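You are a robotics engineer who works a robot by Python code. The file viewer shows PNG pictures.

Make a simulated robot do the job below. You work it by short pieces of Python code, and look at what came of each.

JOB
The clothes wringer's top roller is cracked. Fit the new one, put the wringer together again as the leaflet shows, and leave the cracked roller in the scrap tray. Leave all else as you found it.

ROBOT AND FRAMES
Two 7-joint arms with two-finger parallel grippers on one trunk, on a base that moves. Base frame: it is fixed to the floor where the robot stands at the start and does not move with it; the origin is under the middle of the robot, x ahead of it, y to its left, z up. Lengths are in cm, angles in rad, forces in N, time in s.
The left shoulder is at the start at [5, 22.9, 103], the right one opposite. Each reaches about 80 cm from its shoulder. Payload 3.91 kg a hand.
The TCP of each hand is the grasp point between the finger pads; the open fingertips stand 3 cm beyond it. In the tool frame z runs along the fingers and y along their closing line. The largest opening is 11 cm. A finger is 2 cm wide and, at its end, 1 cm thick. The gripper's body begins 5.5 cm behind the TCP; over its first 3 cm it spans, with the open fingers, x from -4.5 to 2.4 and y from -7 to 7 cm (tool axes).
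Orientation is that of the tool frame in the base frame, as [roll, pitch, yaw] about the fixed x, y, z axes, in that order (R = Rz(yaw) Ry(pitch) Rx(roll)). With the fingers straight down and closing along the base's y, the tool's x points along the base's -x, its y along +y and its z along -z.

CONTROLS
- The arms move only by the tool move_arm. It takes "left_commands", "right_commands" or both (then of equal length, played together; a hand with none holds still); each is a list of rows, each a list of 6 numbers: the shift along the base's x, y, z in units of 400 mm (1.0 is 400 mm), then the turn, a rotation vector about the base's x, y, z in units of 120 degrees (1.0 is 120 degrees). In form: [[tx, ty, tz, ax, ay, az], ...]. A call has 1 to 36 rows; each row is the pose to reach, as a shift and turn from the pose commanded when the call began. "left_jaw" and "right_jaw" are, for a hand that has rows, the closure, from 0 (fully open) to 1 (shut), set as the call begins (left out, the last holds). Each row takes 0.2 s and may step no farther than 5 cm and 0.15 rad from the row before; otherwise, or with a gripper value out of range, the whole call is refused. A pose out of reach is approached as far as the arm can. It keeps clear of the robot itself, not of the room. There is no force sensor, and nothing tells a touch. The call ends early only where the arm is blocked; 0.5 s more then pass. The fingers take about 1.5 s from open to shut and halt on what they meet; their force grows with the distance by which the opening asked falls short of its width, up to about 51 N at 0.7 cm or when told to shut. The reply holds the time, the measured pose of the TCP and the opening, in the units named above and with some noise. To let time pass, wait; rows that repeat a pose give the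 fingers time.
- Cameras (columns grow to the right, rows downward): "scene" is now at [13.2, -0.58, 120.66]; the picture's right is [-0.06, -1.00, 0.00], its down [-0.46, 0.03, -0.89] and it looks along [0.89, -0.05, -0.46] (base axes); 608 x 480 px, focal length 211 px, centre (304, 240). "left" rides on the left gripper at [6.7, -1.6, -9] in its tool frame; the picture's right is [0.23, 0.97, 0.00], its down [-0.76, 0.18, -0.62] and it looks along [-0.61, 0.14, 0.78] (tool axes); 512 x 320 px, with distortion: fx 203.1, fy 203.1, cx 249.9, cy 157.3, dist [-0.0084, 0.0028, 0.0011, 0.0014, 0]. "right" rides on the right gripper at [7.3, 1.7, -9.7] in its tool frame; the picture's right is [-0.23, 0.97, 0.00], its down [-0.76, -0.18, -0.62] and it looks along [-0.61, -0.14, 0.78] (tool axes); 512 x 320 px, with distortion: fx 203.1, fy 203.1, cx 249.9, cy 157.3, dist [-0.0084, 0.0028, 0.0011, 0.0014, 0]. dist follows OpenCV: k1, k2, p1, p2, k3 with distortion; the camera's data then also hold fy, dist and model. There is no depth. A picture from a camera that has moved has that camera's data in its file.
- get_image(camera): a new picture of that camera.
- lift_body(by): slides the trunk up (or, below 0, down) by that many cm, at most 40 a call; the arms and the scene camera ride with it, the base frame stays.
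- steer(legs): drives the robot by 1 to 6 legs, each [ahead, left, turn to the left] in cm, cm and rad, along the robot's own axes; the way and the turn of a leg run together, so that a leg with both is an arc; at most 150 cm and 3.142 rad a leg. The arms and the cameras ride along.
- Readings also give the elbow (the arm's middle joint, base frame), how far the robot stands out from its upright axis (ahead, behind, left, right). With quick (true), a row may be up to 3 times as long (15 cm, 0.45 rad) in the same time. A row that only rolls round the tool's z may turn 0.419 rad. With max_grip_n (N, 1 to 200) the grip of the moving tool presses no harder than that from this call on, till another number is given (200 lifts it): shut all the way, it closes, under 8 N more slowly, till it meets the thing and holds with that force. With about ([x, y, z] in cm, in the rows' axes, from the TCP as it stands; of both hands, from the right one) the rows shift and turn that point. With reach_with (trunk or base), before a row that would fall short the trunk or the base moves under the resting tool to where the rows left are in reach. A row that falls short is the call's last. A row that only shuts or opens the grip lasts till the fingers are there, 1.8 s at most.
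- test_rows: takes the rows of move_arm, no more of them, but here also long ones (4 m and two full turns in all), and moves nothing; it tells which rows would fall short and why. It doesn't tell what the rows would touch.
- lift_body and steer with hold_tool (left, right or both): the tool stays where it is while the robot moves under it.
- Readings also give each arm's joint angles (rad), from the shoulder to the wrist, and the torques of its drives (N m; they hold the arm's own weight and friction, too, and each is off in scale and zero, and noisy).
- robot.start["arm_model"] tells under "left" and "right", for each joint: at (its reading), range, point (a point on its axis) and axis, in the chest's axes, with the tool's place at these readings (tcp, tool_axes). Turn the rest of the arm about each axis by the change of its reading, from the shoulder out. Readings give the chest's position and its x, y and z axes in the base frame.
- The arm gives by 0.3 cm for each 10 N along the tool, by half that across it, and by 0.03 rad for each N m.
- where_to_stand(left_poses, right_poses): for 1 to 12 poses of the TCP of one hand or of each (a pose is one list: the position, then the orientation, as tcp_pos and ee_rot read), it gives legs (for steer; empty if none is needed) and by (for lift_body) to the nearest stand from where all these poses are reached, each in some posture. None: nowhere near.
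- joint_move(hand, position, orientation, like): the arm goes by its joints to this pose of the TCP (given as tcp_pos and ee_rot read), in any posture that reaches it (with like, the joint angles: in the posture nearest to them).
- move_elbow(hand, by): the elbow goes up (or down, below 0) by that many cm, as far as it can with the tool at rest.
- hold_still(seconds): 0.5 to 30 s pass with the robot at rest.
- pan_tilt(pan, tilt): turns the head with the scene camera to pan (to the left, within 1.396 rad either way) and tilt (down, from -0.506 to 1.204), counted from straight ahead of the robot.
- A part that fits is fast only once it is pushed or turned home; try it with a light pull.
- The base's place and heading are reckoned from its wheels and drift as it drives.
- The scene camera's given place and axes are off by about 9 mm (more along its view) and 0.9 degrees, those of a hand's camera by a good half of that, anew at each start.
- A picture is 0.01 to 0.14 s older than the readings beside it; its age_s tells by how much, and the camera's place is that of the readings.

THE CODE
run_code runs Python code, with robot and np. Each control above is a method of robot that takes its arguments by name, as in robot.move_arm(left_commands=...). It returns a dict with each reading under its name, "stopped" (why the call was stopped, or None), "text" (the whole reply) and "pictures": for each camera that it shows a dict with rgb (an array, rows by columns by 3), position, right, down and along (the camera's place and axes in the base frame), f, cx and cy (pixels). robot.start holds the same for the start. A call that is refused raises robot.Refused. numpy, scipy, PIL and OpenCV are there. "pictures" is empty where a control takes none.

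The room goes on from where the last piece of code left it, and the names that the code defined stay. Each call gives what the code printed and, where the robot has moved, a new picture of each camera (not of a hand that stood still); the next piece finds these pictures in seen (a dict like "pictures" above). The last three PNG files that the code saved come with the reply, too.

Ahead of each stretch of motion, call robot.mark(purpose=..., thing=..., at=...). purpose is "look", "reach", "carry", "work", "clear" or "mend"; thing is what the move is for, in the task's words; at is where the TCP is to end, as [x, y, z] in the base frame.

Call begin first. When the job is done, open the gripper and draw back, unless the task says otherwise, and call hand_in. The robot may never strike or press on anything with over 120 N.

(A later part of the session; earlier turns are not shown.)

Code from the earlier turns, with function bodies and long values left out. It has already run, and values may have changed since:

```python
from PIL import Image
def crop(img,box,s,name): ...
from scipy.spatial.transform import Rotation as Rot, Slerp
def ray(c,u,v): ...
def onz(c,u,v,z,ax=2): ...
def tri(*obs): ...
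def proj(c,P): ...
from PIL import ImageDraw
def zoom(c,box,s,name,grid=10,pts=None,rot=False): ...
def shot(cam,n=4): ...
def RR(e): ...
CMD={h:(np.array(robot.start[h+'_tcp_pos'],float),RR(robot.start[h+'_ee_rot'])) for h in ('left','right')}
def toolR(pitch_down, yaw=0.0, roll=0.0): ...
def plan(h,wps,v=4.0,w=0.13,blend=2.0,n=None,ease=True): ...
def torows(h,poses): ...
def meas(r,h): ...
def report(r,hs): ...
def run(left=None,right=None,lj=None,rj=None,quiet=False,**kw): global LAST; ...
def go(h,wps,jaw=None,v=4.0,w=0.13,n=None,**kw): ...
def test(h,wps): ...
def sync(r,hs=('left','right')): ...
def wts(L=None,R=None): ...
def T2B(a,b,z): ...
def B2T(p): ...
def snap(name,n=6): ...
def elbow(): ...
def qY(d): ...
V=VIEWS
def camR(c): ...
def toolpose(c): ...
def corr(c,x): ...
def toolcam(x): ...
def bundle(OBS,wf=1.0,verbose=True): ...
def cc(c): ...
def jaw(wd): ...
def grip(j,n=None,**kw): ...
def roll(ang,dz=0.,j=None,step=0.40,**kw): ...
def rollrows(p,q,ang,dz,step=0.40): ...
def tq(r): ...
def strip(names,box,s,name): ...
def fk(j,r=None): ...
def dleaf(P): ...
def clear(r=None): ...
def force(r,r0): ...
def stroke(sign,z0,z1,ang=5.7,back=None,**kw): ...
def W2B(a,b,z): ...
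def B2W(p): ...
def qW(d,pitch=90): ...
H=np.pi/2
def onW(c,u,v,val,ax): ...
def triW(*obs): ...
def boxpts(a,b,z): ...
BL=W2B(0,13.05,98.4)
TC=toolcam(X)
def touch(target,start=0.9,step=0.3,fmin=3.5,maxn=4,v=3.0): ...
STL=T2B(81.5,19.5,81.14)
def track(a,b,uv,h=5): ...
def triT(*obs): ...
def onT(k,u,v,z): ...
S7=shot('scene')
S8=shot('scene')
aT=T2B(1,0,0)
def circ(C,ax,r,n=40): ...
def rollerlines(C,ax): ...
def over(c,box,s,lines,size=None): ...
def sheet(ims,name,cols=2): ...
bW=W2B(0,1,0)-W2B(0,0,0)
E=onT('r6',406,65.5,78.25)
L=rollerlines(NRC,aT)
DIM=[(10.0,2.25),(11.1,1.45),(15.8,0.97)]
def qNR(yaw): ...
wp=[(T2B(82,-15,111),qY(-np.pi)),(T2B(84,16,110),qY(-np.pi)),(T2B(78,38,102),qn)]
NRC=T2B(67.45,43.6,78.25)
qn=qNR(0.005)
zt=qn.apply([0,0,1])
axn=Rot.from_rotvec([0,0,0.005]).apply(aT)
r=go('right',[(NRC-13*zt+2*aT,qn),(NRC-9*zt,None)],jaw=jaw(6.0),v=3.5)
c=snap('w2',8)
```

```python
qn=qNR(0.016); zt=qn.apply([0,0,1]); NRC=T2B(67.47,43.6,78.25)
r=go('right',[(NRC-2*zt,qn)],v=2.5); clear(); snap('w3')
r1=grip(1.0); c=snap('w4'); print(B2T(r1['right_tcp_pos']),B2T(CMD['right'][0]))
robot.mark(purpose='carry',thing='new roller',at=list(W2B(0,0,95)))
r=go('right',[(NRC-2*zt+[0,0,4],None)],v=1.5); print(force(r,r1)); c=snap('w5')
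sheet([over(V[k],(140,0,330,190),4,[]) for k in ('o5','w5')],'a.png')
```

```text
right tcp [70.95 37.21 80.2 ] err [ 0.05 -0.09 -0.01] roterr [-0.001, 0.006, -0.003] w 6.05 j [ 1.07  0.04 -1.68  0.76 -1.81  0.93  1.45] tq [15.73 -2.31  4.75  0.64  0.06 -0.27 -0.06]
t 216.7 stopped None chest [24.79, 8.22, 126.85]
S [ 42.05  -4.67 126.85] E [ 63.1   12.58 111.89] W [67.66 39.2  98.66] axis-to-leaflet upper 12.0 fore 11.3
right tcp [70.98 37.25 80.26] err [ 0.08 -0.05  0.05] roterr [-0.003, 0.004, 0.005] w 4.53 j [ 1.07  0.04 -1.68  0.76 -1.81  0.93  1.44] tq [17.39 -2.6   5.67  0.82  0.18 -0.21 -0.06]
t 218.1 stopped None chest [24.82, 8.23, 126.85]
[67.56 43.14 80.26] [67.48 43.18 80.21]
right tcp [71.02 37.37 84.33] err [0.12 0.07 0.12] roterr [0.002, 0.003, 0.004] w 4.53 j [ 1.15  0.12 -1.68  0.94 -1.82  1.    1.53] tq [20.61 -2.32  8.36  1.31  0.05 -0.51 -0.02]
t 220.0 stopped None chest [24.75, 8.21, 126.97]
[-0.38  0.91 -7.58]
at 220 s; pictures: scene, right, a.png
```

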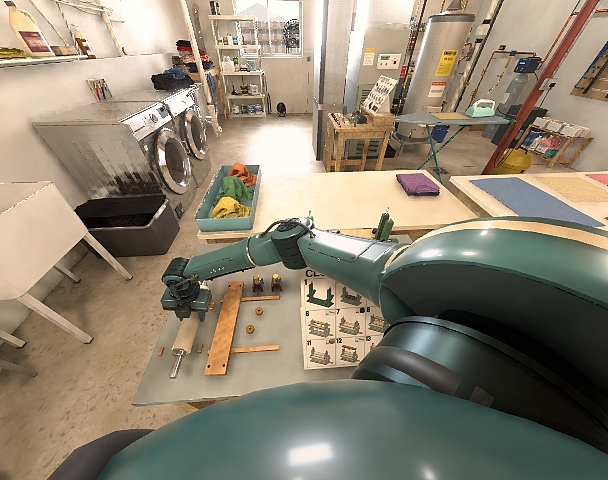

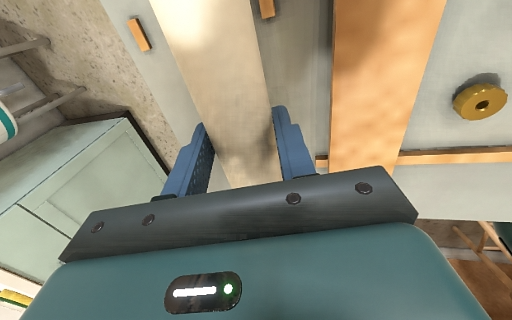

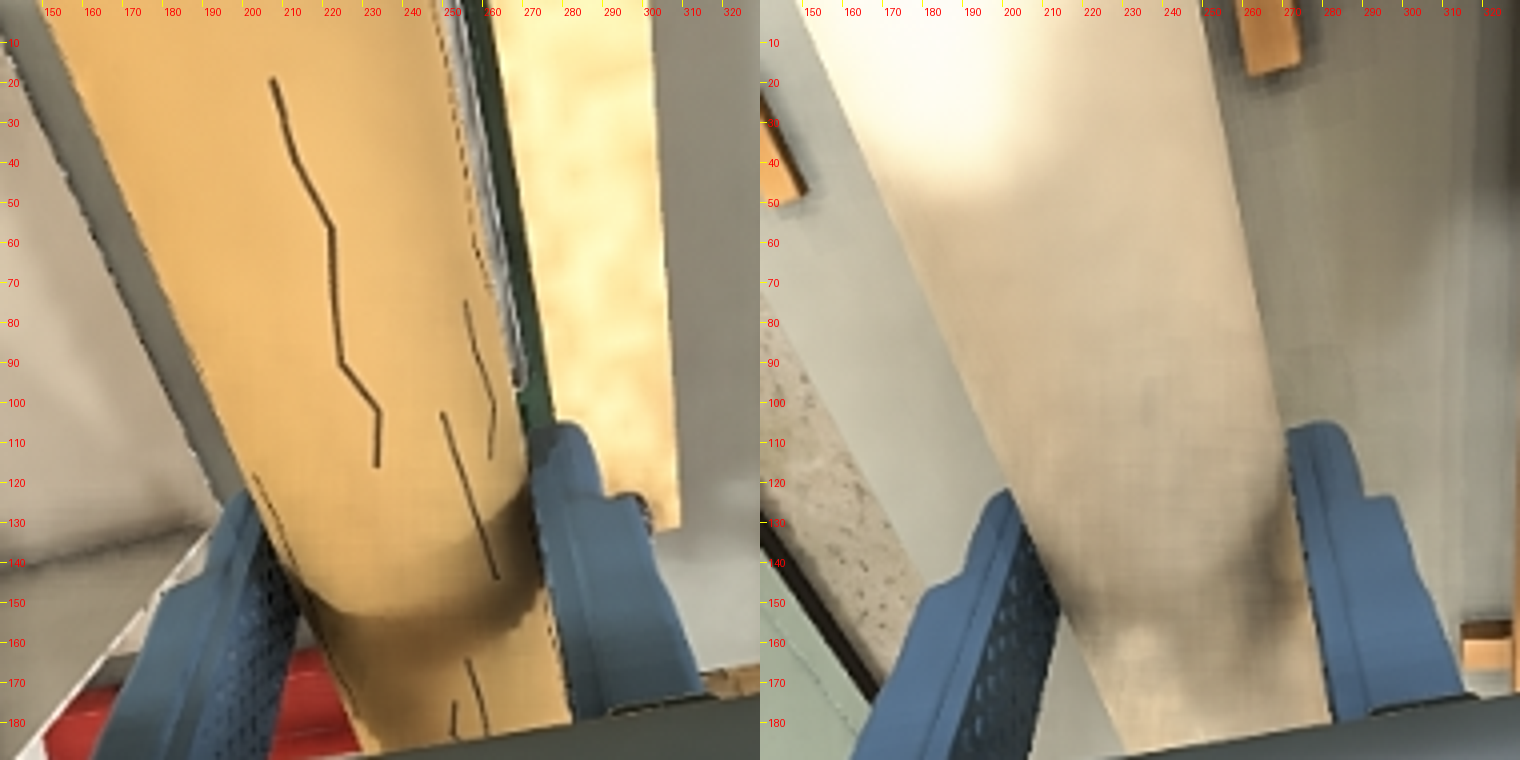

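```python
RIN=W2B(-0.05,-0.05,95.0)
r=go('right',[(T2B(68,41,101),qY(-np.pi)),(T2B(74,32,110),qY(-2.9)),(T2B(86,12,110.5),qY(-2.15)),(RIN+[0,0,14.5],qW(-H))],v=3.5,w=0.12); clear(); print(B2W(r['right_tcp_pos']))
c=snap('w6'); S9=shot('scene',10); print(S8['position'],S9['position'])
def pair(A,B,box,s,name):
    ims=[over(x,box,s,[]) for x in (A,B)]; sheet(ims,name,1)
pair(S8,S9,(295,185,415,235),12,'a.png')
```

```text
right tcp [ 89.57 -13.71 109.45] err [ 0.05  0.04 -0.05] roterr [0.001, 0.006, -0.002] w 4.53 j [ 1.51  1.4  -1.46  1.45 -1.58  1.62 -0.89] tq [12.68  1.42 10.75 -0.35  0.08  0.15 -0.03]
t 224.8 stopped None chest [24.87, 8.13, 127.31]
S [ 42.14  -4.75 127.29] E [ 66.43 -24.09 127.03] W [ 90.44  -6.04 128.42] axis-to-leaflet upper 25.6 fore 25.5
[  0.    -0.01 109.45]
[ 36.51   8.47 142.01] [ 36.52   8.48 142.35]
at 225 s; pictures: scene, right, a.png
```

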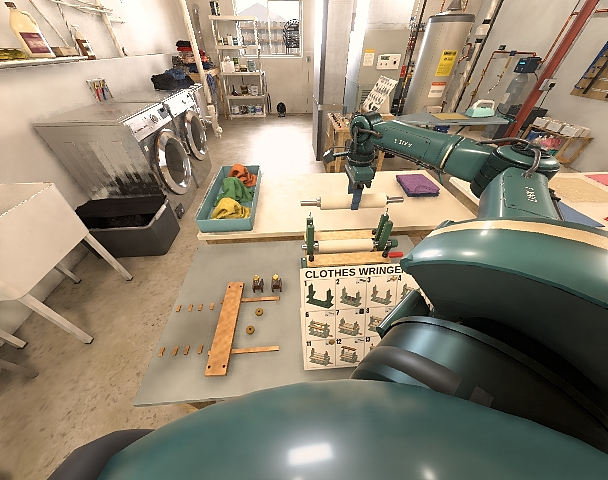

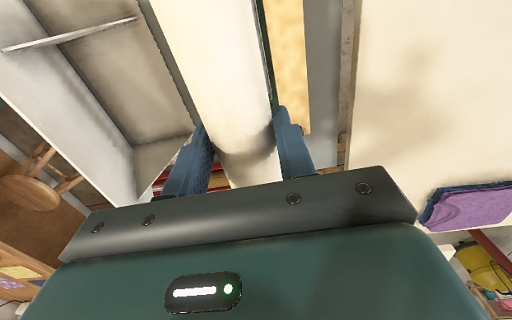

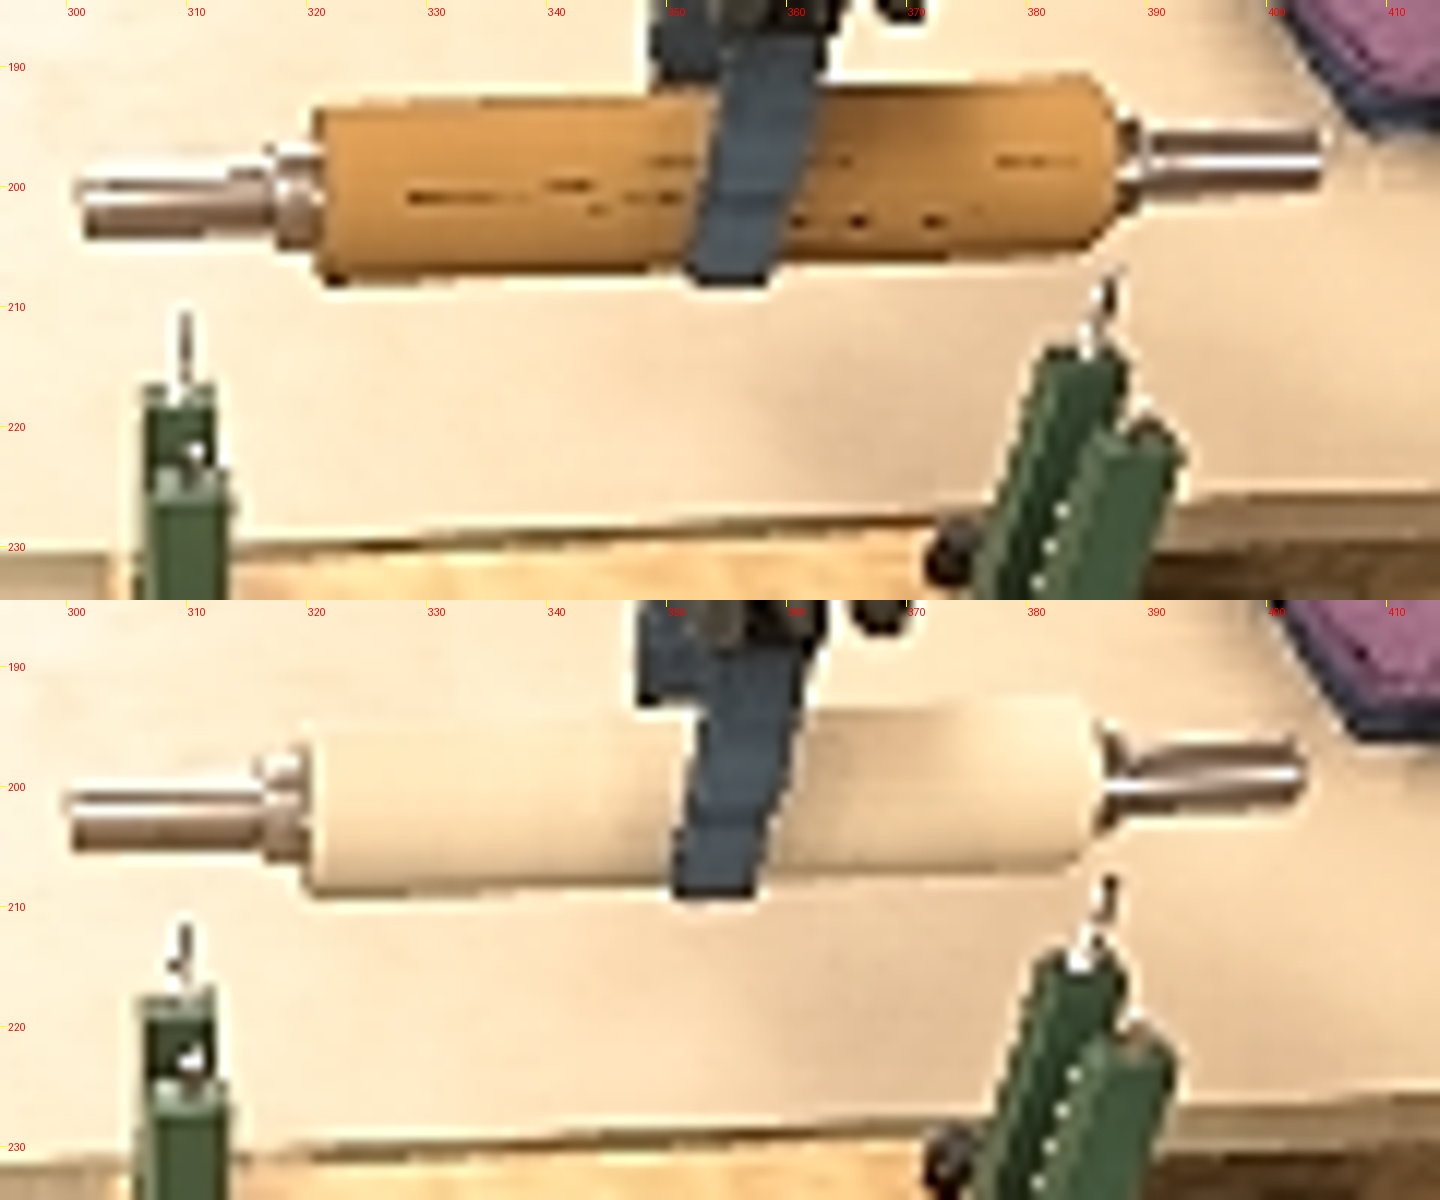

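```python
RIN=W2B(-0.03,-0.2,95.0)
r0=go('right',[(RIN+[0,0,8.6],None)],v=2); print(B2W(r0['right_tcp_pos']))
r=go('right',[(RIN+[0,0,6.6],None)],v=0.6); F=force(r,r0); print(B2W(r['right_tcp_pos']),F)
S10=shot('scene'); over(S10,(295,195,415,265),12,[]).save('a.png')
```

```text
right tcp [ 89.62 -13.98 103.56] err [ 0.09 -0.08 -0.04] roterr [0.0, 0.006, -0.004] w 4.53 j [ 1.39  1.39 -1.51  1.43 -1.58  1.46 -0.89] tq [13.27  2.66 10.69 -0.54  0.15  0.13 -0.07]
t 226.0 stopped None chest [24.86, 8.12, 127.31]
[  0.07  -0.28 103.56]
right tcp [ 89.57 -13.9  101.51] err [ 0.04 -0.   -0.09] roterr [0.001, 0.006, -0.004] w 4.53 j [ 1.35  1.39 -1.52  1.42 -1.58  1.4  -0.89] tq [12.63  4.04 10.52 -0.27  0.06  0.05 -0.05]
t 227.4 stopped None chest [24.85, 8.12, 127.31]
[  0.01  -0.2  101.51] [ 2.02  1.79 -0.83]
at 227 s; pictures: scene, right, a.png
```

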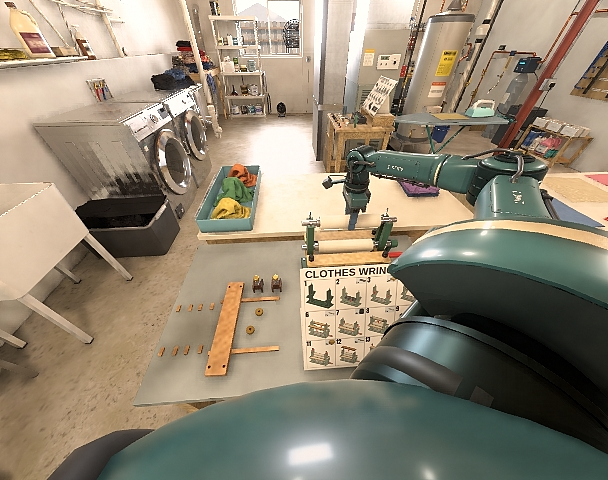

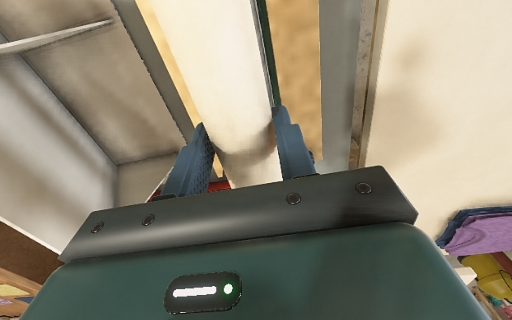

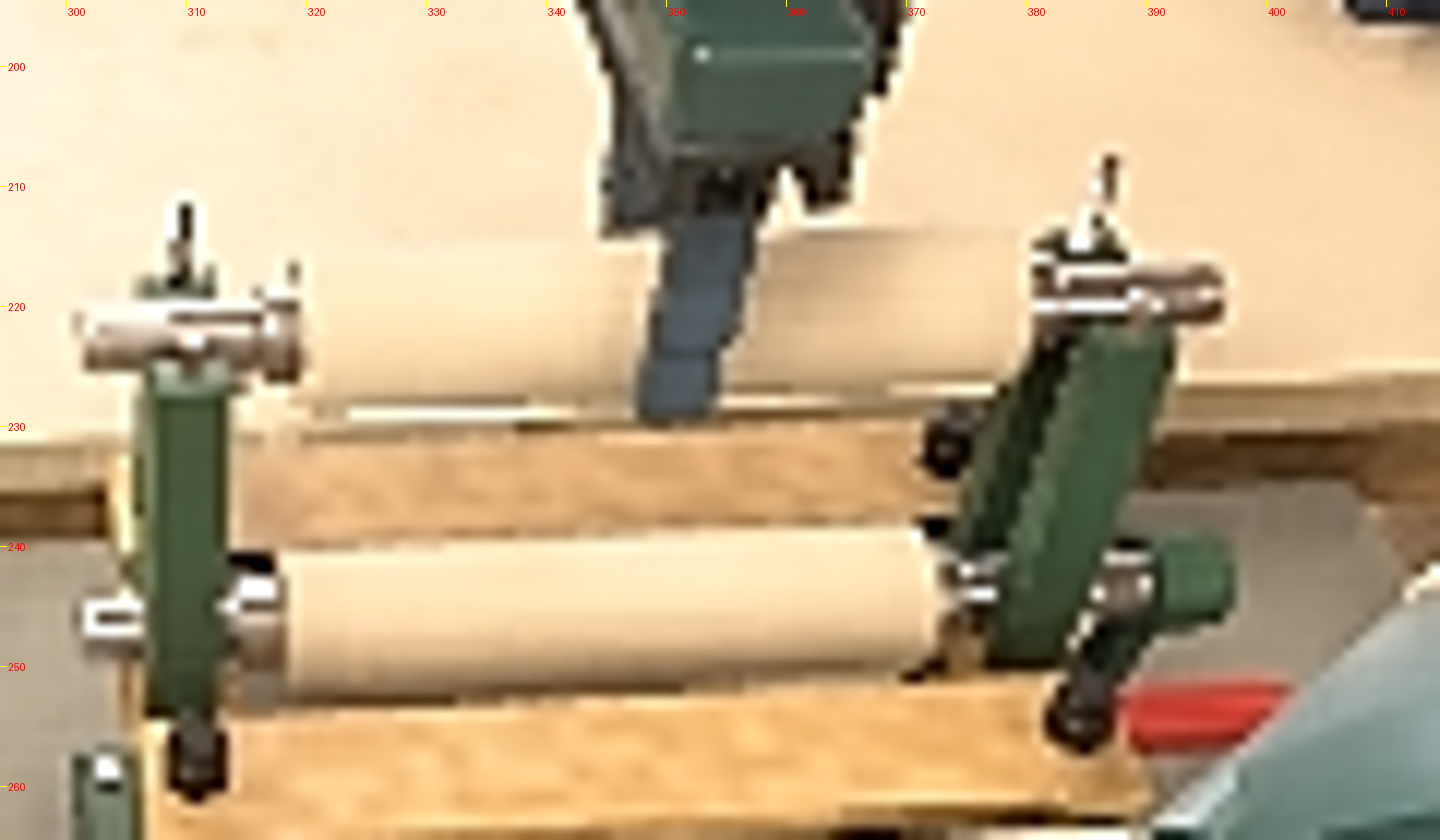

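```python
r,F=touch(RIN+[0,0,-0.05],start=1.0,step=0.25,fmin=7,v=2.0); print(B2W(r['right_tcp_pos']))
c=snap('w7'); S11=shot('scene',10)
pair(S7,S11,(295,215,405,260),13,'a.png')
```

```text
S [ 42.13  -4.76 127.29] E [ 67.18 -22.87 124.33] W [ 90.44  -6.31 114.91] axis-to-leaflet upper 22.8 fore 20.4
cmd z 94.95 tcp [89.62, -14.02, 95.06] e0 0.18 F [0.61 0.51 0.57]
cmd z 94.70 tcp [89.62, -13.82, 94.99] e0 0.18 F [0.65 0.72 5.21]
cmd z 94.45 tcp [89.62, -13.81, 94.99] e0 0.18 F [ 0.43 -1.37 10.85]
[ 0.06 -0.11 94.99]
at 231 s; pictures: scene, right, a.png
```

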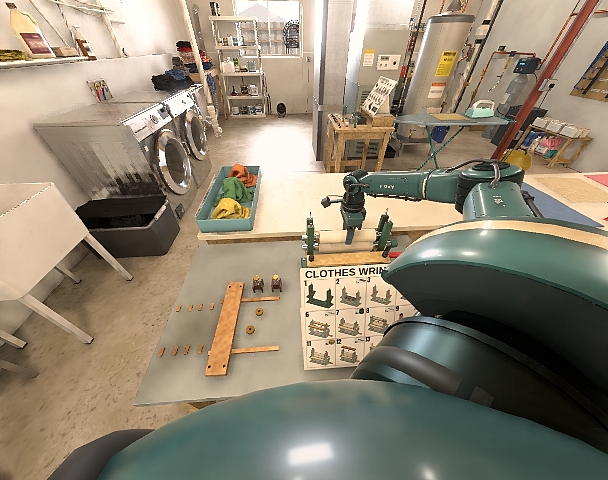

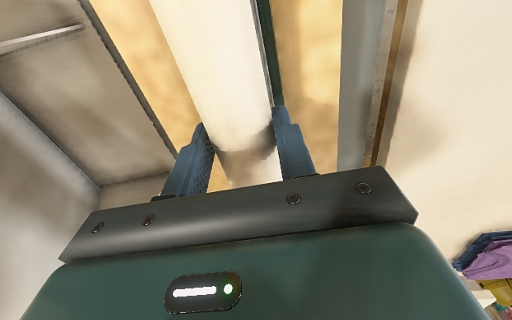

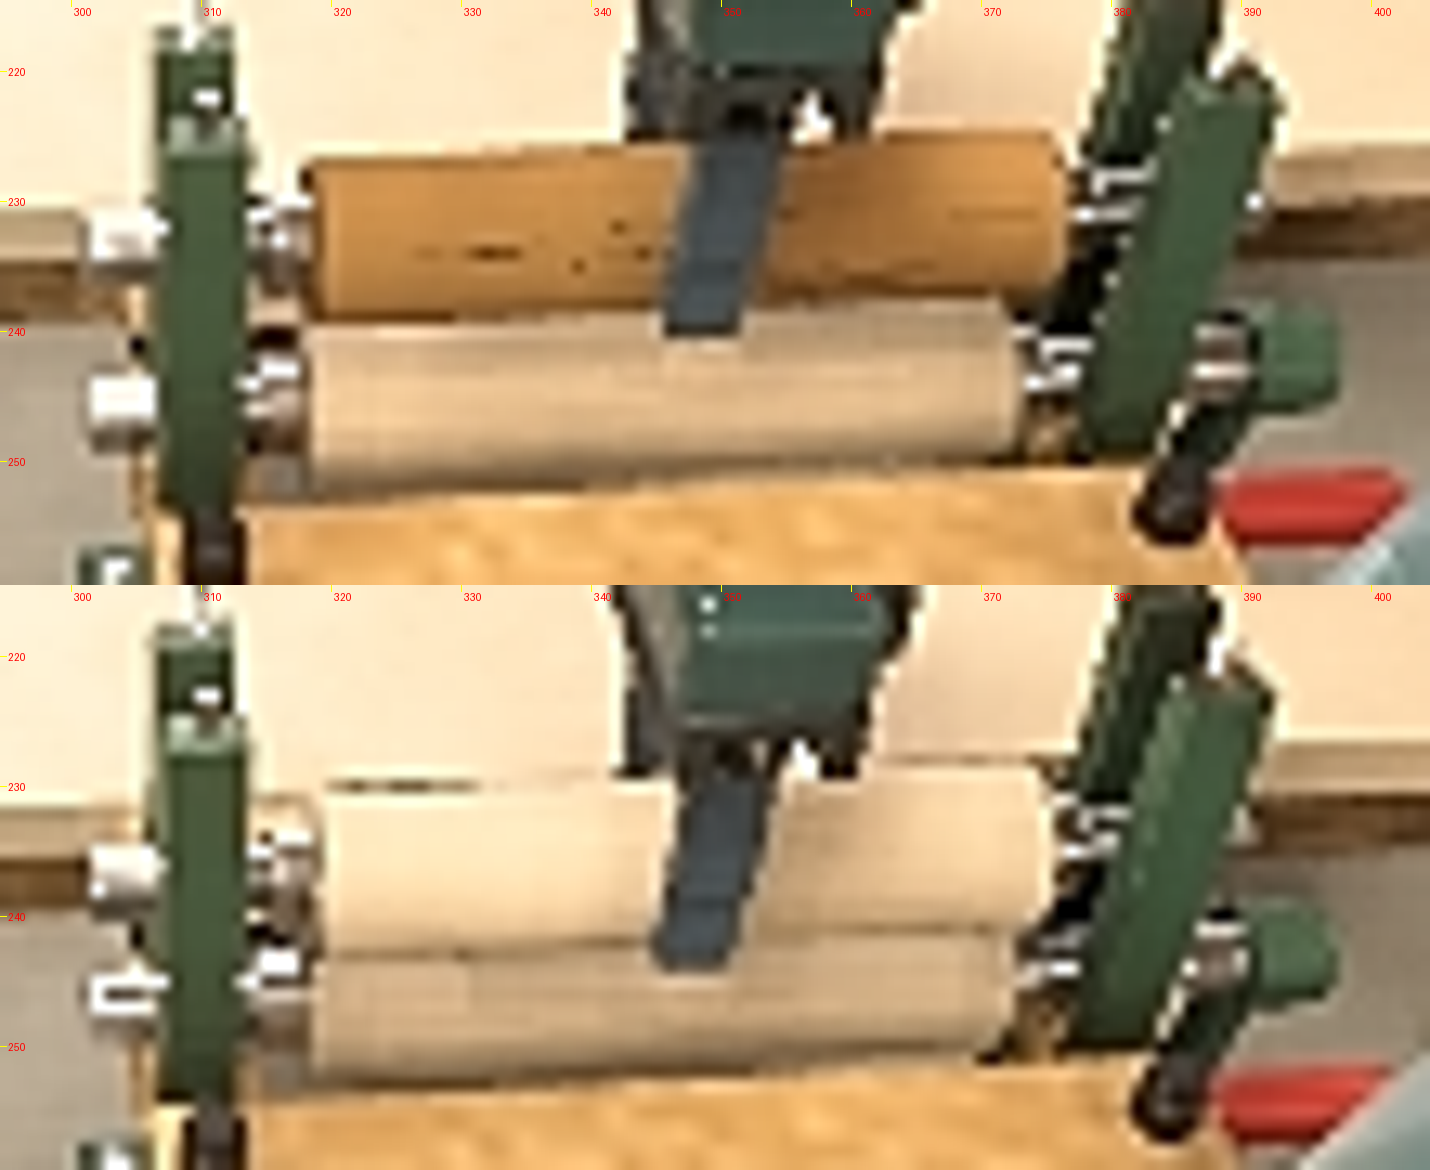

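```python
robot.mark(purpose='clear',thing='new roller',at=list(RIN+[0,0,12]))
r=grip(jaw(6.2),quiet=True)
r=go('right',[(RIN+[0,0,8],None),(W2B(0,3,107),qW(-1.2)),(W2B(0,12.9,107),qW(0))],w=0.14); print(B2W(r['right_tcp_pos'])); clear()
c=snap('w8',10)
L=rollerlines(W2B(0,0,93.0),bW); post=[[W2B(a,b,99.8) for a,b in ((-2.65,12),(-2.65,14),(-1.3,14),(-1.3,12),(-2.65,12))]]
sheet([over(V['s5'],(190,40,285,125),8,L+post),over(c,(190,40,285,125),8,L+post)],'a.png')
```

```text
right tcp [ 90.34  -0.7  106.97] err [ 0.    0.12 -0.03] roterr [0.001, -0.0, 0.0] w 6.24 j [ 1.41  1.11 -1.39  1.39 -1.65  1.6  -2.23] tq [12.59  1.6   7.44 -0.41  0.16  0.02 -0.06]
t 236.1 stopped None chest [24.7, 8.15, 127.41]
[ -0.01  13.02 106.97]
S [ 41.96  -4.74 127.41] E [ 70.69 -16.35 125.3 ] W [ 89.95   6.73 126.02] axis-to-leaflet upper 23.8 fore 23.8
at 236 s; pictures: scene, right, a.png
```

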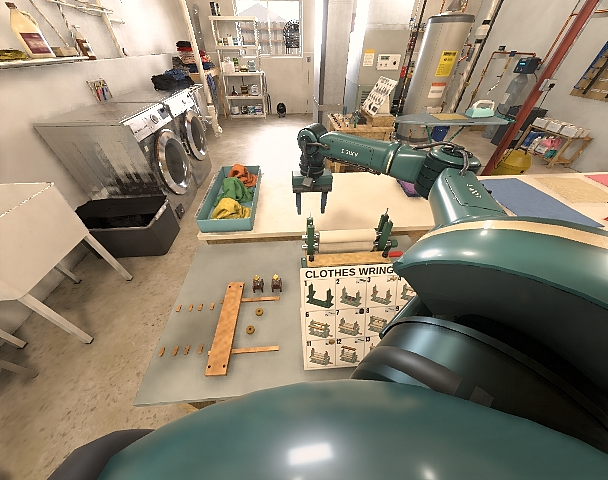

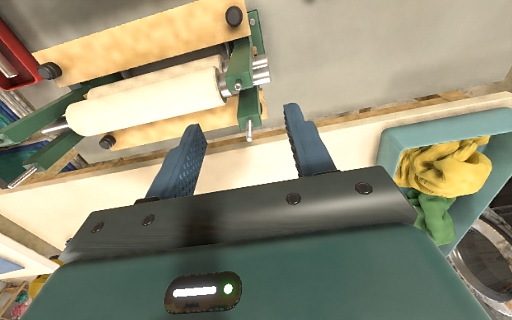

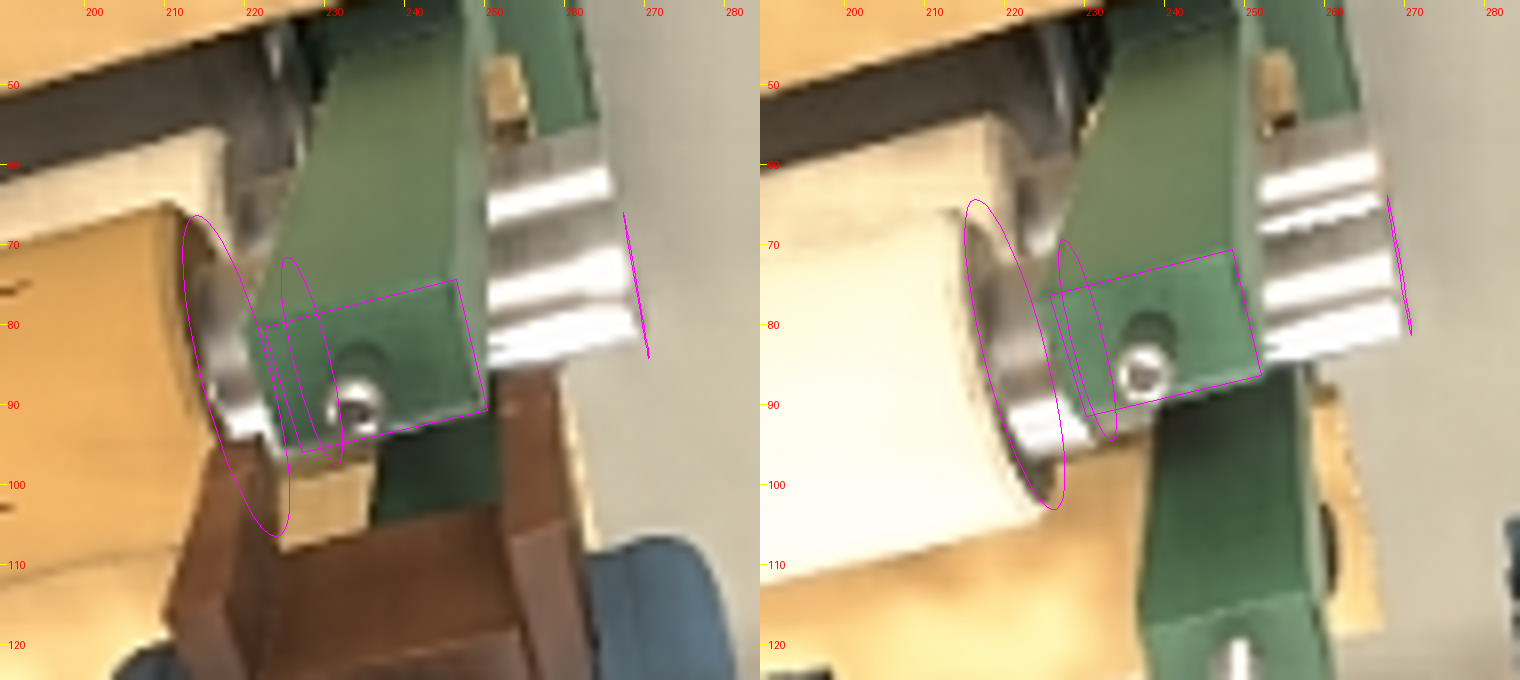

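```python
robot.mark(purpose='reach',thing='left bearing block',at=list(STL))
r=go('right',[(W2B(-5,22,106),None),(T2B(81.5,19.5,99),None),(STL+[0,0,7],None)],jaw=jaw(4.5),v=3.5); clear(); print(B2T(r['right_tcp_pos']))
c=snap('s10',8); sheet([over(V[k],(200,50,285,135),8,[]) for k in ('s9','s10')],'a.png'); print(B2T(toolpose(V['s9'])[0]),B2T(toolpose(c)[0]))
```

```text
right tcp [82.79 12.27 88.09] err [-0.07 -0.24 -0.05] roterr [0.001, -0.0, 0.0] w 4.55 j [ 1.18  0.77 -1.6   1.34 -1.78  1.22 -1.89] tq [14.03  1.81  6.73  0.07  0.12 -0.02 -0.11]
t 238.6 stopped None chest [24.81, 8.24, 126.92]
S [ 42.07  -4.64 126.92] E [ 71.68  -6.94 117.83] W [ 81.5   19.34 107.  ] axis-to-leaflet upper 16.4 fore 12.8
[81.45 19.25 88.09]
[81.56 19.49 88.25] [81.52 19.23 87.92]
at 239 s; pictures: scene, right, a.png
```

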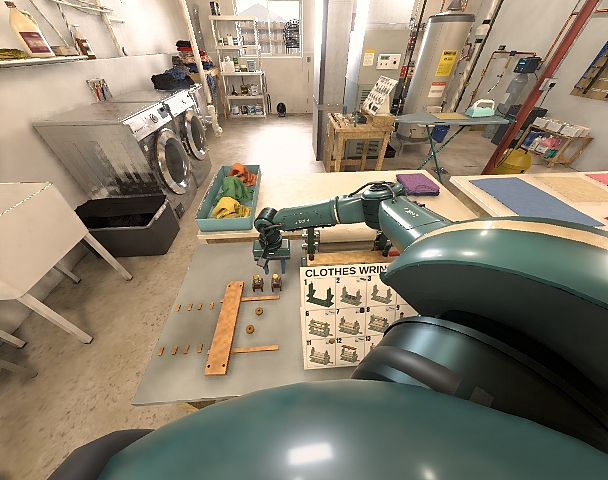

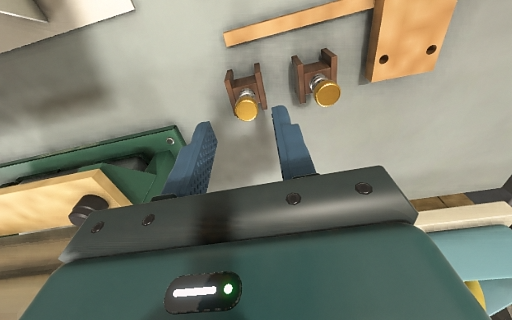

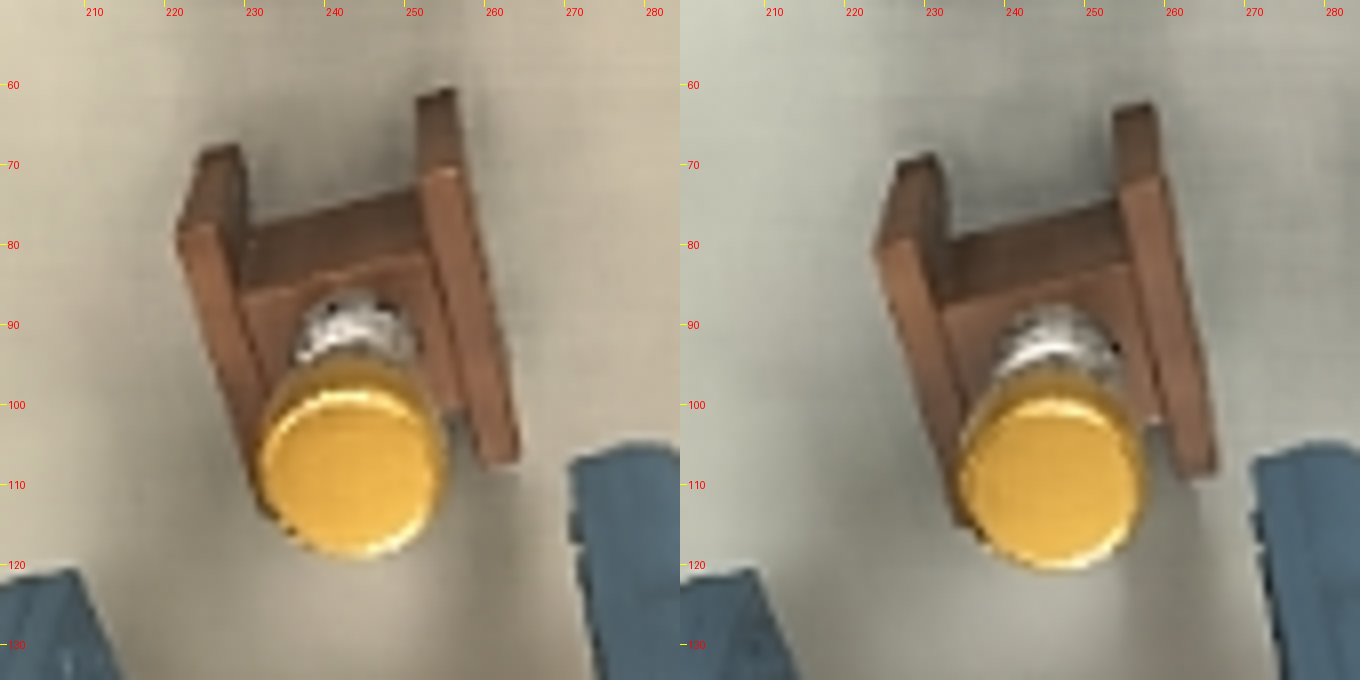

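```python
r=robot.move_elbow(hand='right',by=6); LAST=r; clear()
r=go('right',[(STL+T2B(0,0.15,0),None)],v=2.0); clear(); print(B2T(r['right_tcp_pos']))
r1=grip(1.0,max_grip_n=40); c=snap('s11',8)
sheet([over(V[k],(195,75,285,185),7,[]) for k in ('s7','s11')],'a.png')
for uv in ((214,115),(256,106),(225,124),(252,119),(241,127),(241,145)): print(uv,track('s7','s11',uv,4))
```

```text
S [ 42.08  -4.66 126.63] E [ 73.    -4.18 123.76] W [ 81.57  19.31 107.06] axis-to-leaflet upper 22.4 fore 14.3
right tcp [82.86 12.52 80.86] err [-0.01 -0.14 -0.28] roterr [0.001, -0.0, 0.0] w 4.55 j [ 1.32  0.6  -2.1   1.15 -1.48  0.87 -1.93] tq [15.26  1.03  5.49 -0.93  0.07 -0.02 -0.02]
t 241.3 stopped None chest [24.82, 8.23, 126.63]
S [ 42.07  -4.65 126.63] E [ 72.05  -1.63 119.09] W [81.51 19.56 99.97] axis-to-leaflet upper 17.7 fore 10.5
[81.5  19.51 80.86]
right tcp [82.87 12.49 80.97] err [-0.   -0.17 -0.17] roterr [0.002, -0.0, 0.0] w 3.37 j [ 1.32  0.6  -2.1   1.15 -1.49  0.87 -1.93] tq [15.4   1.55  5.39 -1.03  0.1  -0.04 -0.04]
t 242.2 stopped None chest [24.82, 8.24, 126.63]
(214, 115) (0.0, 0.25, 0.98)
(256, 106) (0.0, 0.0, 0.98)
(225, 124) (0.0, 0.25, 0.96)
(252, 119) (0.0, 0.25, 0.98)
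(241, 127) (0.0, 0.5, 0.94)
(241, 145) (-0.25, 0.0, 0.96)
at 242 s; pictures: scene, right, a.png
```

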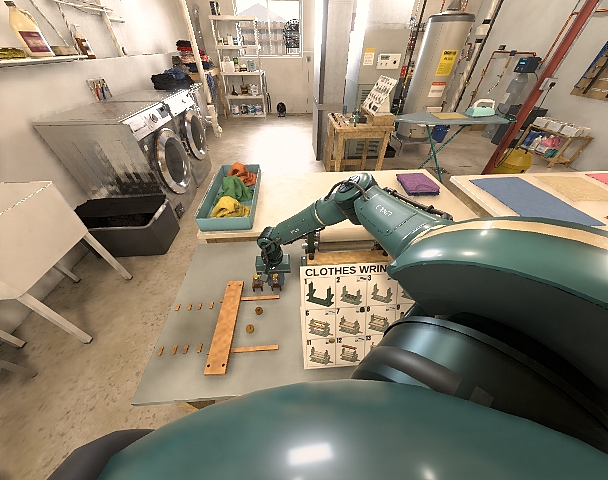

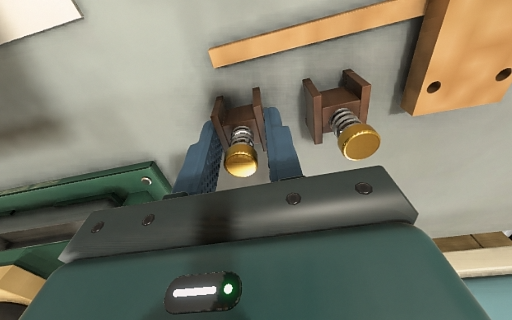

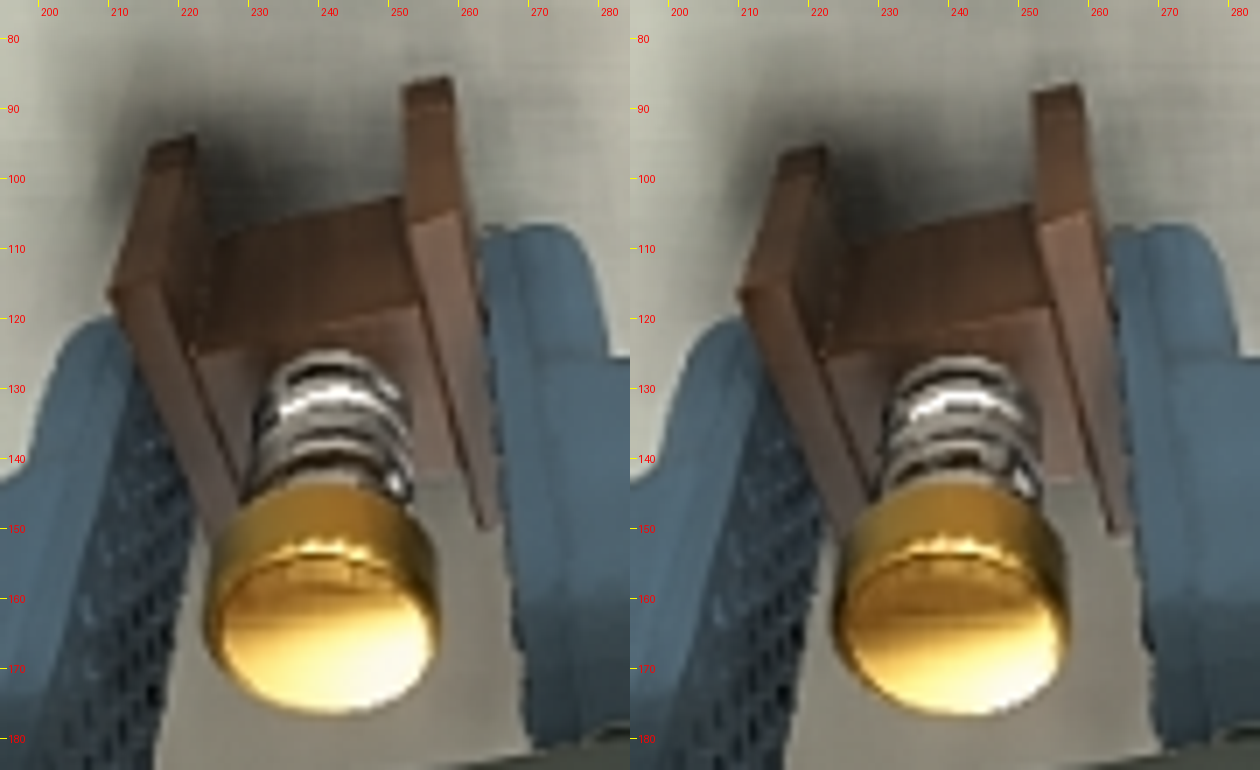

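```python
robot.mark(purpose='carry',thing='left bearing block',at=list(BL))
r=go('right',[(T2B(81.5,19.6,101),None),(W2B(-4,20,111),None),(W2B(0,13,111),None)],v=2.8); clear(); print(B2W(r['right_tcp_pos']))
r=go('right',[(W2B(0,13,106),None)],v=1.6); print(B2W(r['right_tcp_pos']))
c=snap('s12',8); print(B2W(toolpose(c)[0]),B2W(toolpose(V['s5'])[0]))
sheet([over(V[k],(200,60,280,150),9,[]) for k in ('s5','s12')],'a.png')
for uv in ((234,90),(221,80),(245,75),(256,106),(214,115),(232,16)): print(uv,track('s5','s12',uv,4))
```

```text
right tcp [ 90.4   -0.86 111.  ] err [ 0.06 -0.14  0.  ] roterr [0.002, -0.0, 0.0] w 3.36 j [ 1.95  1.07 -2.03  1.38 -1.37  1.48 -2.24] tq [12.75 -3.94  7.46 -1.44  0.09 -0.04 -0.04]
t 245.8 stopped None chest [24.86, 8.15, 127.15]
S [ 42.12  -4.73 127.15] E [ 70.62 -15.93 132.35] W [ 90.25   6.73 130.08] axis-to-leaflet upper 30.0 fore 30.7
[  0.06  12.87 111.  ]
right tcp [ 90.4   -0.74 106.03] err [ 0.06 -0.02  0.03] roterr [0.002, -0.0, 0.0] w 3.36 j [ 1.84  1.07 -2.04  1.38 -1.4   1.37 -2.24] tq [13.62 -2.27  7.48 -1.28  0.08  0.05 -0.03]
t 247.2 stopped None chest [24.87, 8.15, 127.15]
[  0.06  12.99 106.03]
[ -0.01  12.98 105.99] [ -0.03  13.07 105.98]
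(234, 90) (2.25, -1.25, 0.93)
(221, 80) (2.25, 1.5, 0.81)
(245, 75) (2.0, -1.0, 0.96)
(256, 106) (0.0, 0.0, 0.99)
(214, 115) (0.0, 0.0, 0.99)
(232, 16) (-0.5, 0.0, 0.73)
at 247 s; pictures: scene, right, a.png
```

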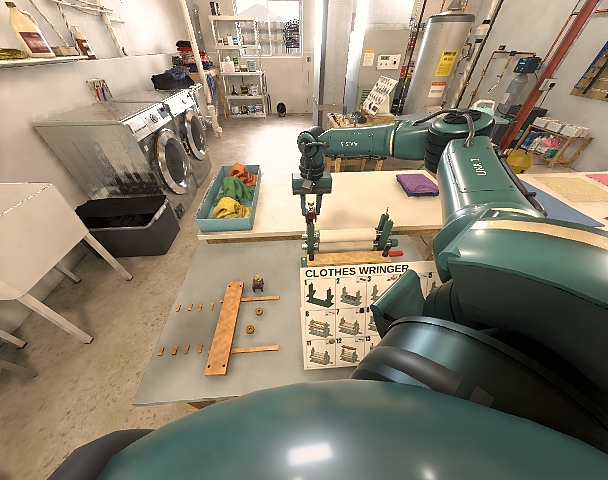

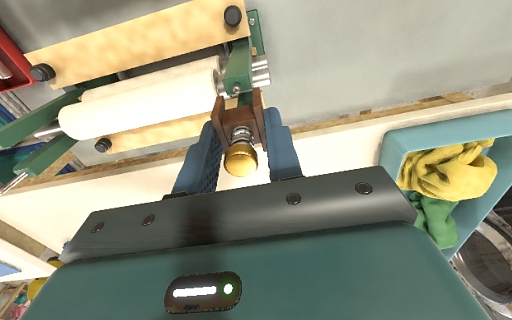

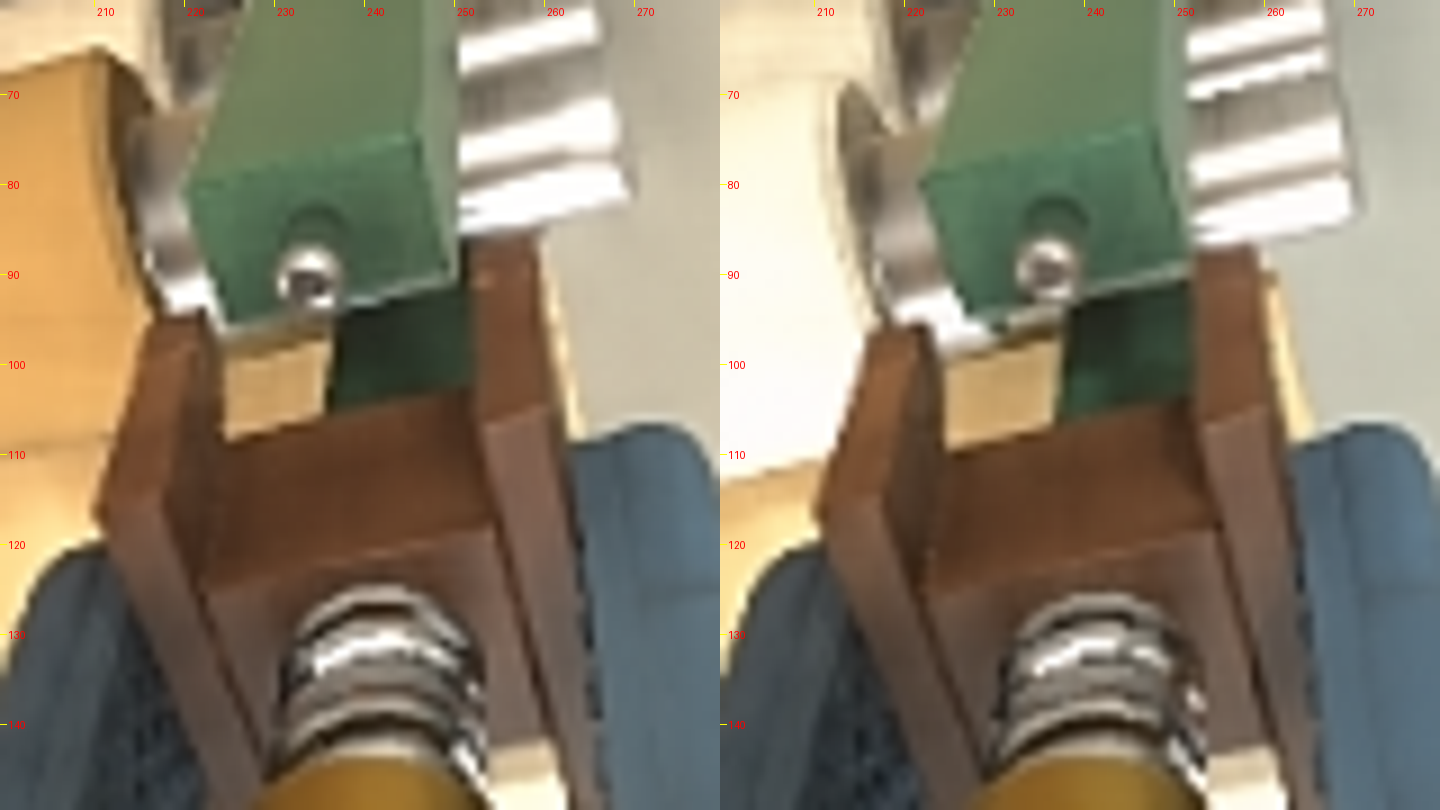

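```python
def prong(uvs,zt):
    P=np.array([onz(TC,u,v,zt) for u,v in uvs]); print(P[:,:2].round(2).tolist(),'mean',P.mean(0))
prong([(221.7,79.3),(247,73.7),(251.7,89),(226.5,94.7)],6.25)
prong([(219.7,80.3),(245,74.8),(249.6,90),(224.5,96)],6.2)
print('dowel',onz(TC,236,89.3,5.05),onz(TC,234,90.5,5.0))
print('flange feet inner',onz(TC,222.3,95,5.05),onz(TC,252,87.7,5.05),'outer',onz(TC,215.7,96.3,5.05),onz(TC,258.8,86.3,5.05))
print('web bottom front edge',[onz(TC,238,106.8,z) for z in (3.8,4.0,4.2)])
print('top corners',onz(TC,210.3,117,1.75),onz(TC,259.5,105.5,1.75),onz(TC,263.5,151.5,1.75))
over(c,(212,66,266,112),24,[]).save('a.png')
```

```text
[[2.71, -1.09], [2.67, 1.0], [1.39, 1.08], [1.4, -1.09]] mean [ 2.04 -0.02  6.25]
[[2.69, -1.26], [2.64, 0.83], [1.36, 0.9], [1.35, -1.28]] mean [ 2.01 -0.2   6.2 ]
dowel [ 2.08 -0.    5.05] [ 2.04 -0.17  5.  ]
flange feet inner [ 1.89 -1.17  5.05] [1.92 1.22 5.05] outer [ 1.91 -1.71  5.05] [1.9  1.75 5.05]
web bottom front edge [array([ 1.2 , -0.02,  3.8 ]), array([ 1.11, -0.05,  4.  ]), array([ 1.02, -0.09,  4.2 ])]
top corners [ 1.82 -1.65  1.75] [1.87 1.69 1.75] [-1.8   1.24  1.75]
at 247 s; pictures: a.png
```

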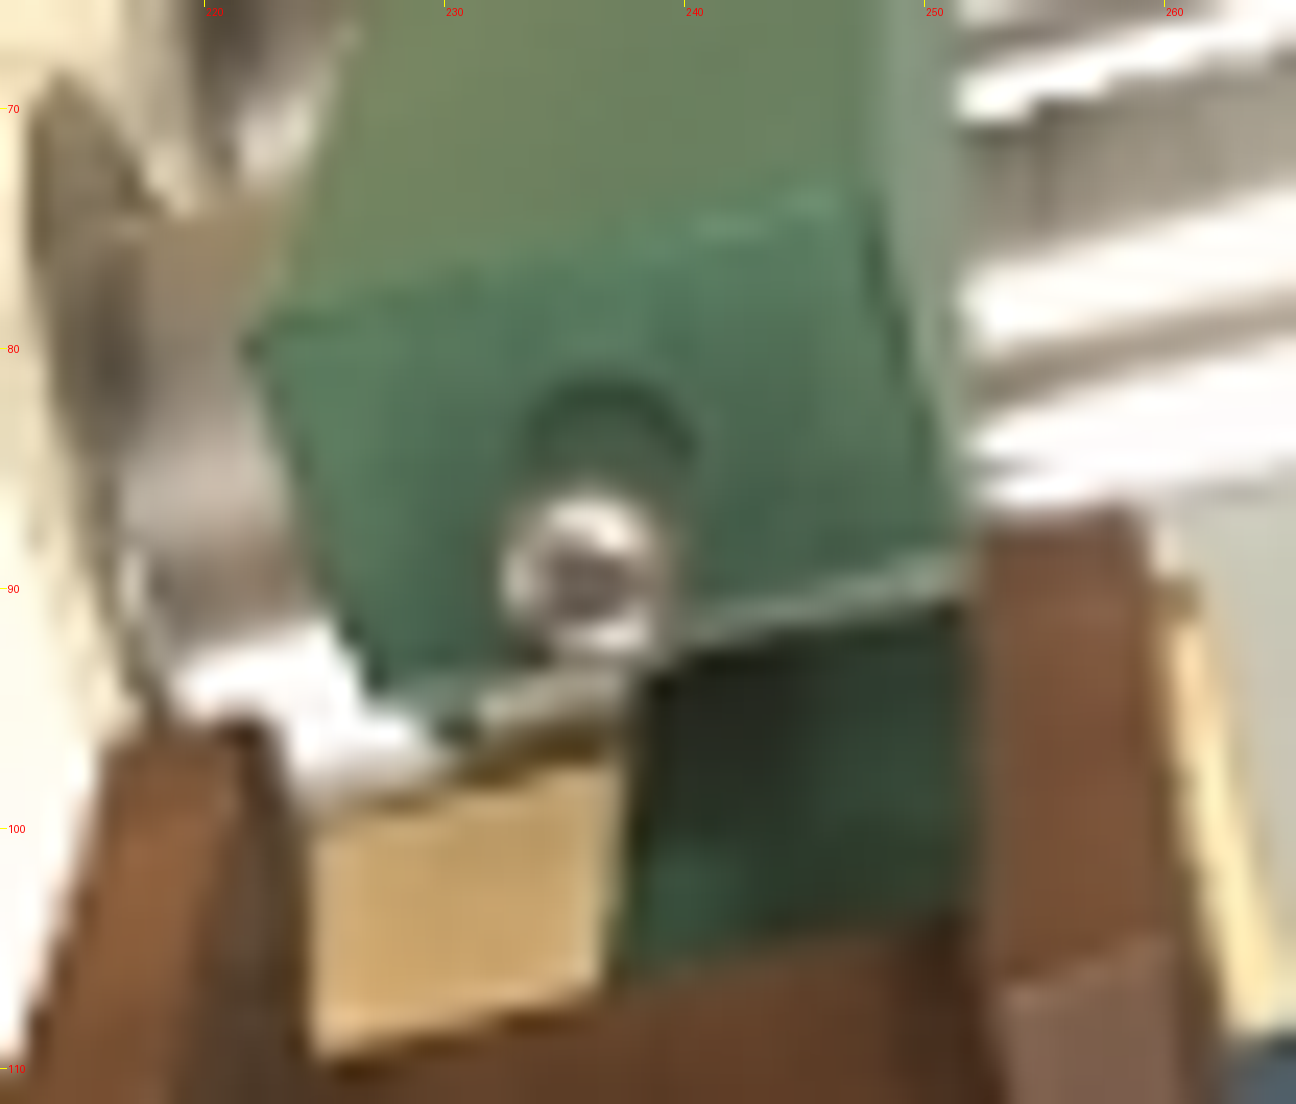

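```python
def insert(p,zs,r0,v=0.7,lim=6):
    for z in zs:
        r=go('right',[([p[0],p[1],z],None)],v=v,quiet=True); F=force(r,r0); print(z,B2W(r['right_tcp_pos']),'F',F)
        if (F[2]>lim and r['right_tcp_pos'][2]-z>0.2) or r['stopped']: return False,r
    return True,r
r0=LAST; p=CMD['right'][0].copy()
ok,r=insert(p,[104.4,103.2],r0)
if ok: r,F=touch(np.array([p[0],p[1],98.25]),start=1.0,step=0.25,fmin=5,v=1.5)
c=snap('s13',8); sheet([over(V[k],(195,75,285,185),7,[]) for k in ('s4','s13')],'a.png')
for uv in ((229,151),(207,131),(246,123),(256,106),(241,146)): print(uv,track('s4','s13',uv,4))
```

```text
104.4 [  0.05  12.97 104.36] F [-1.67 -1.37  2.41]
103.2 [ -0.04  12.94 103.1 ] F [-0.57 -0.29  1.58]
S [ 42.03  -4.77 126.53] E [ 71.45 -14.49 128.61] W [ 90.09   6.7  118.23] axis-to-leaflet upper 26.8 fore 24.7
cmd z 98.25 tcp [90.31, -0.89, 98.3] e0 0.01 F [0.27 0.91 0.69]
cmd z 98.00 tcp [90.31, -0.89, 98.29] e0 0.01 F [-0.36 -0.72  6.38]
(229, 151) (0.25, -0.25, 0.93)
(207, 131) (0.0, -0.5, 0.91)
(246, 123) (0.25, -0.5, 0.87)
(256, 106) (0.25, 0.0, 0.97)
(241, 146) (0.0, 0.0, 0.99)
at 252 s; pictures: scene, right, a.png
```

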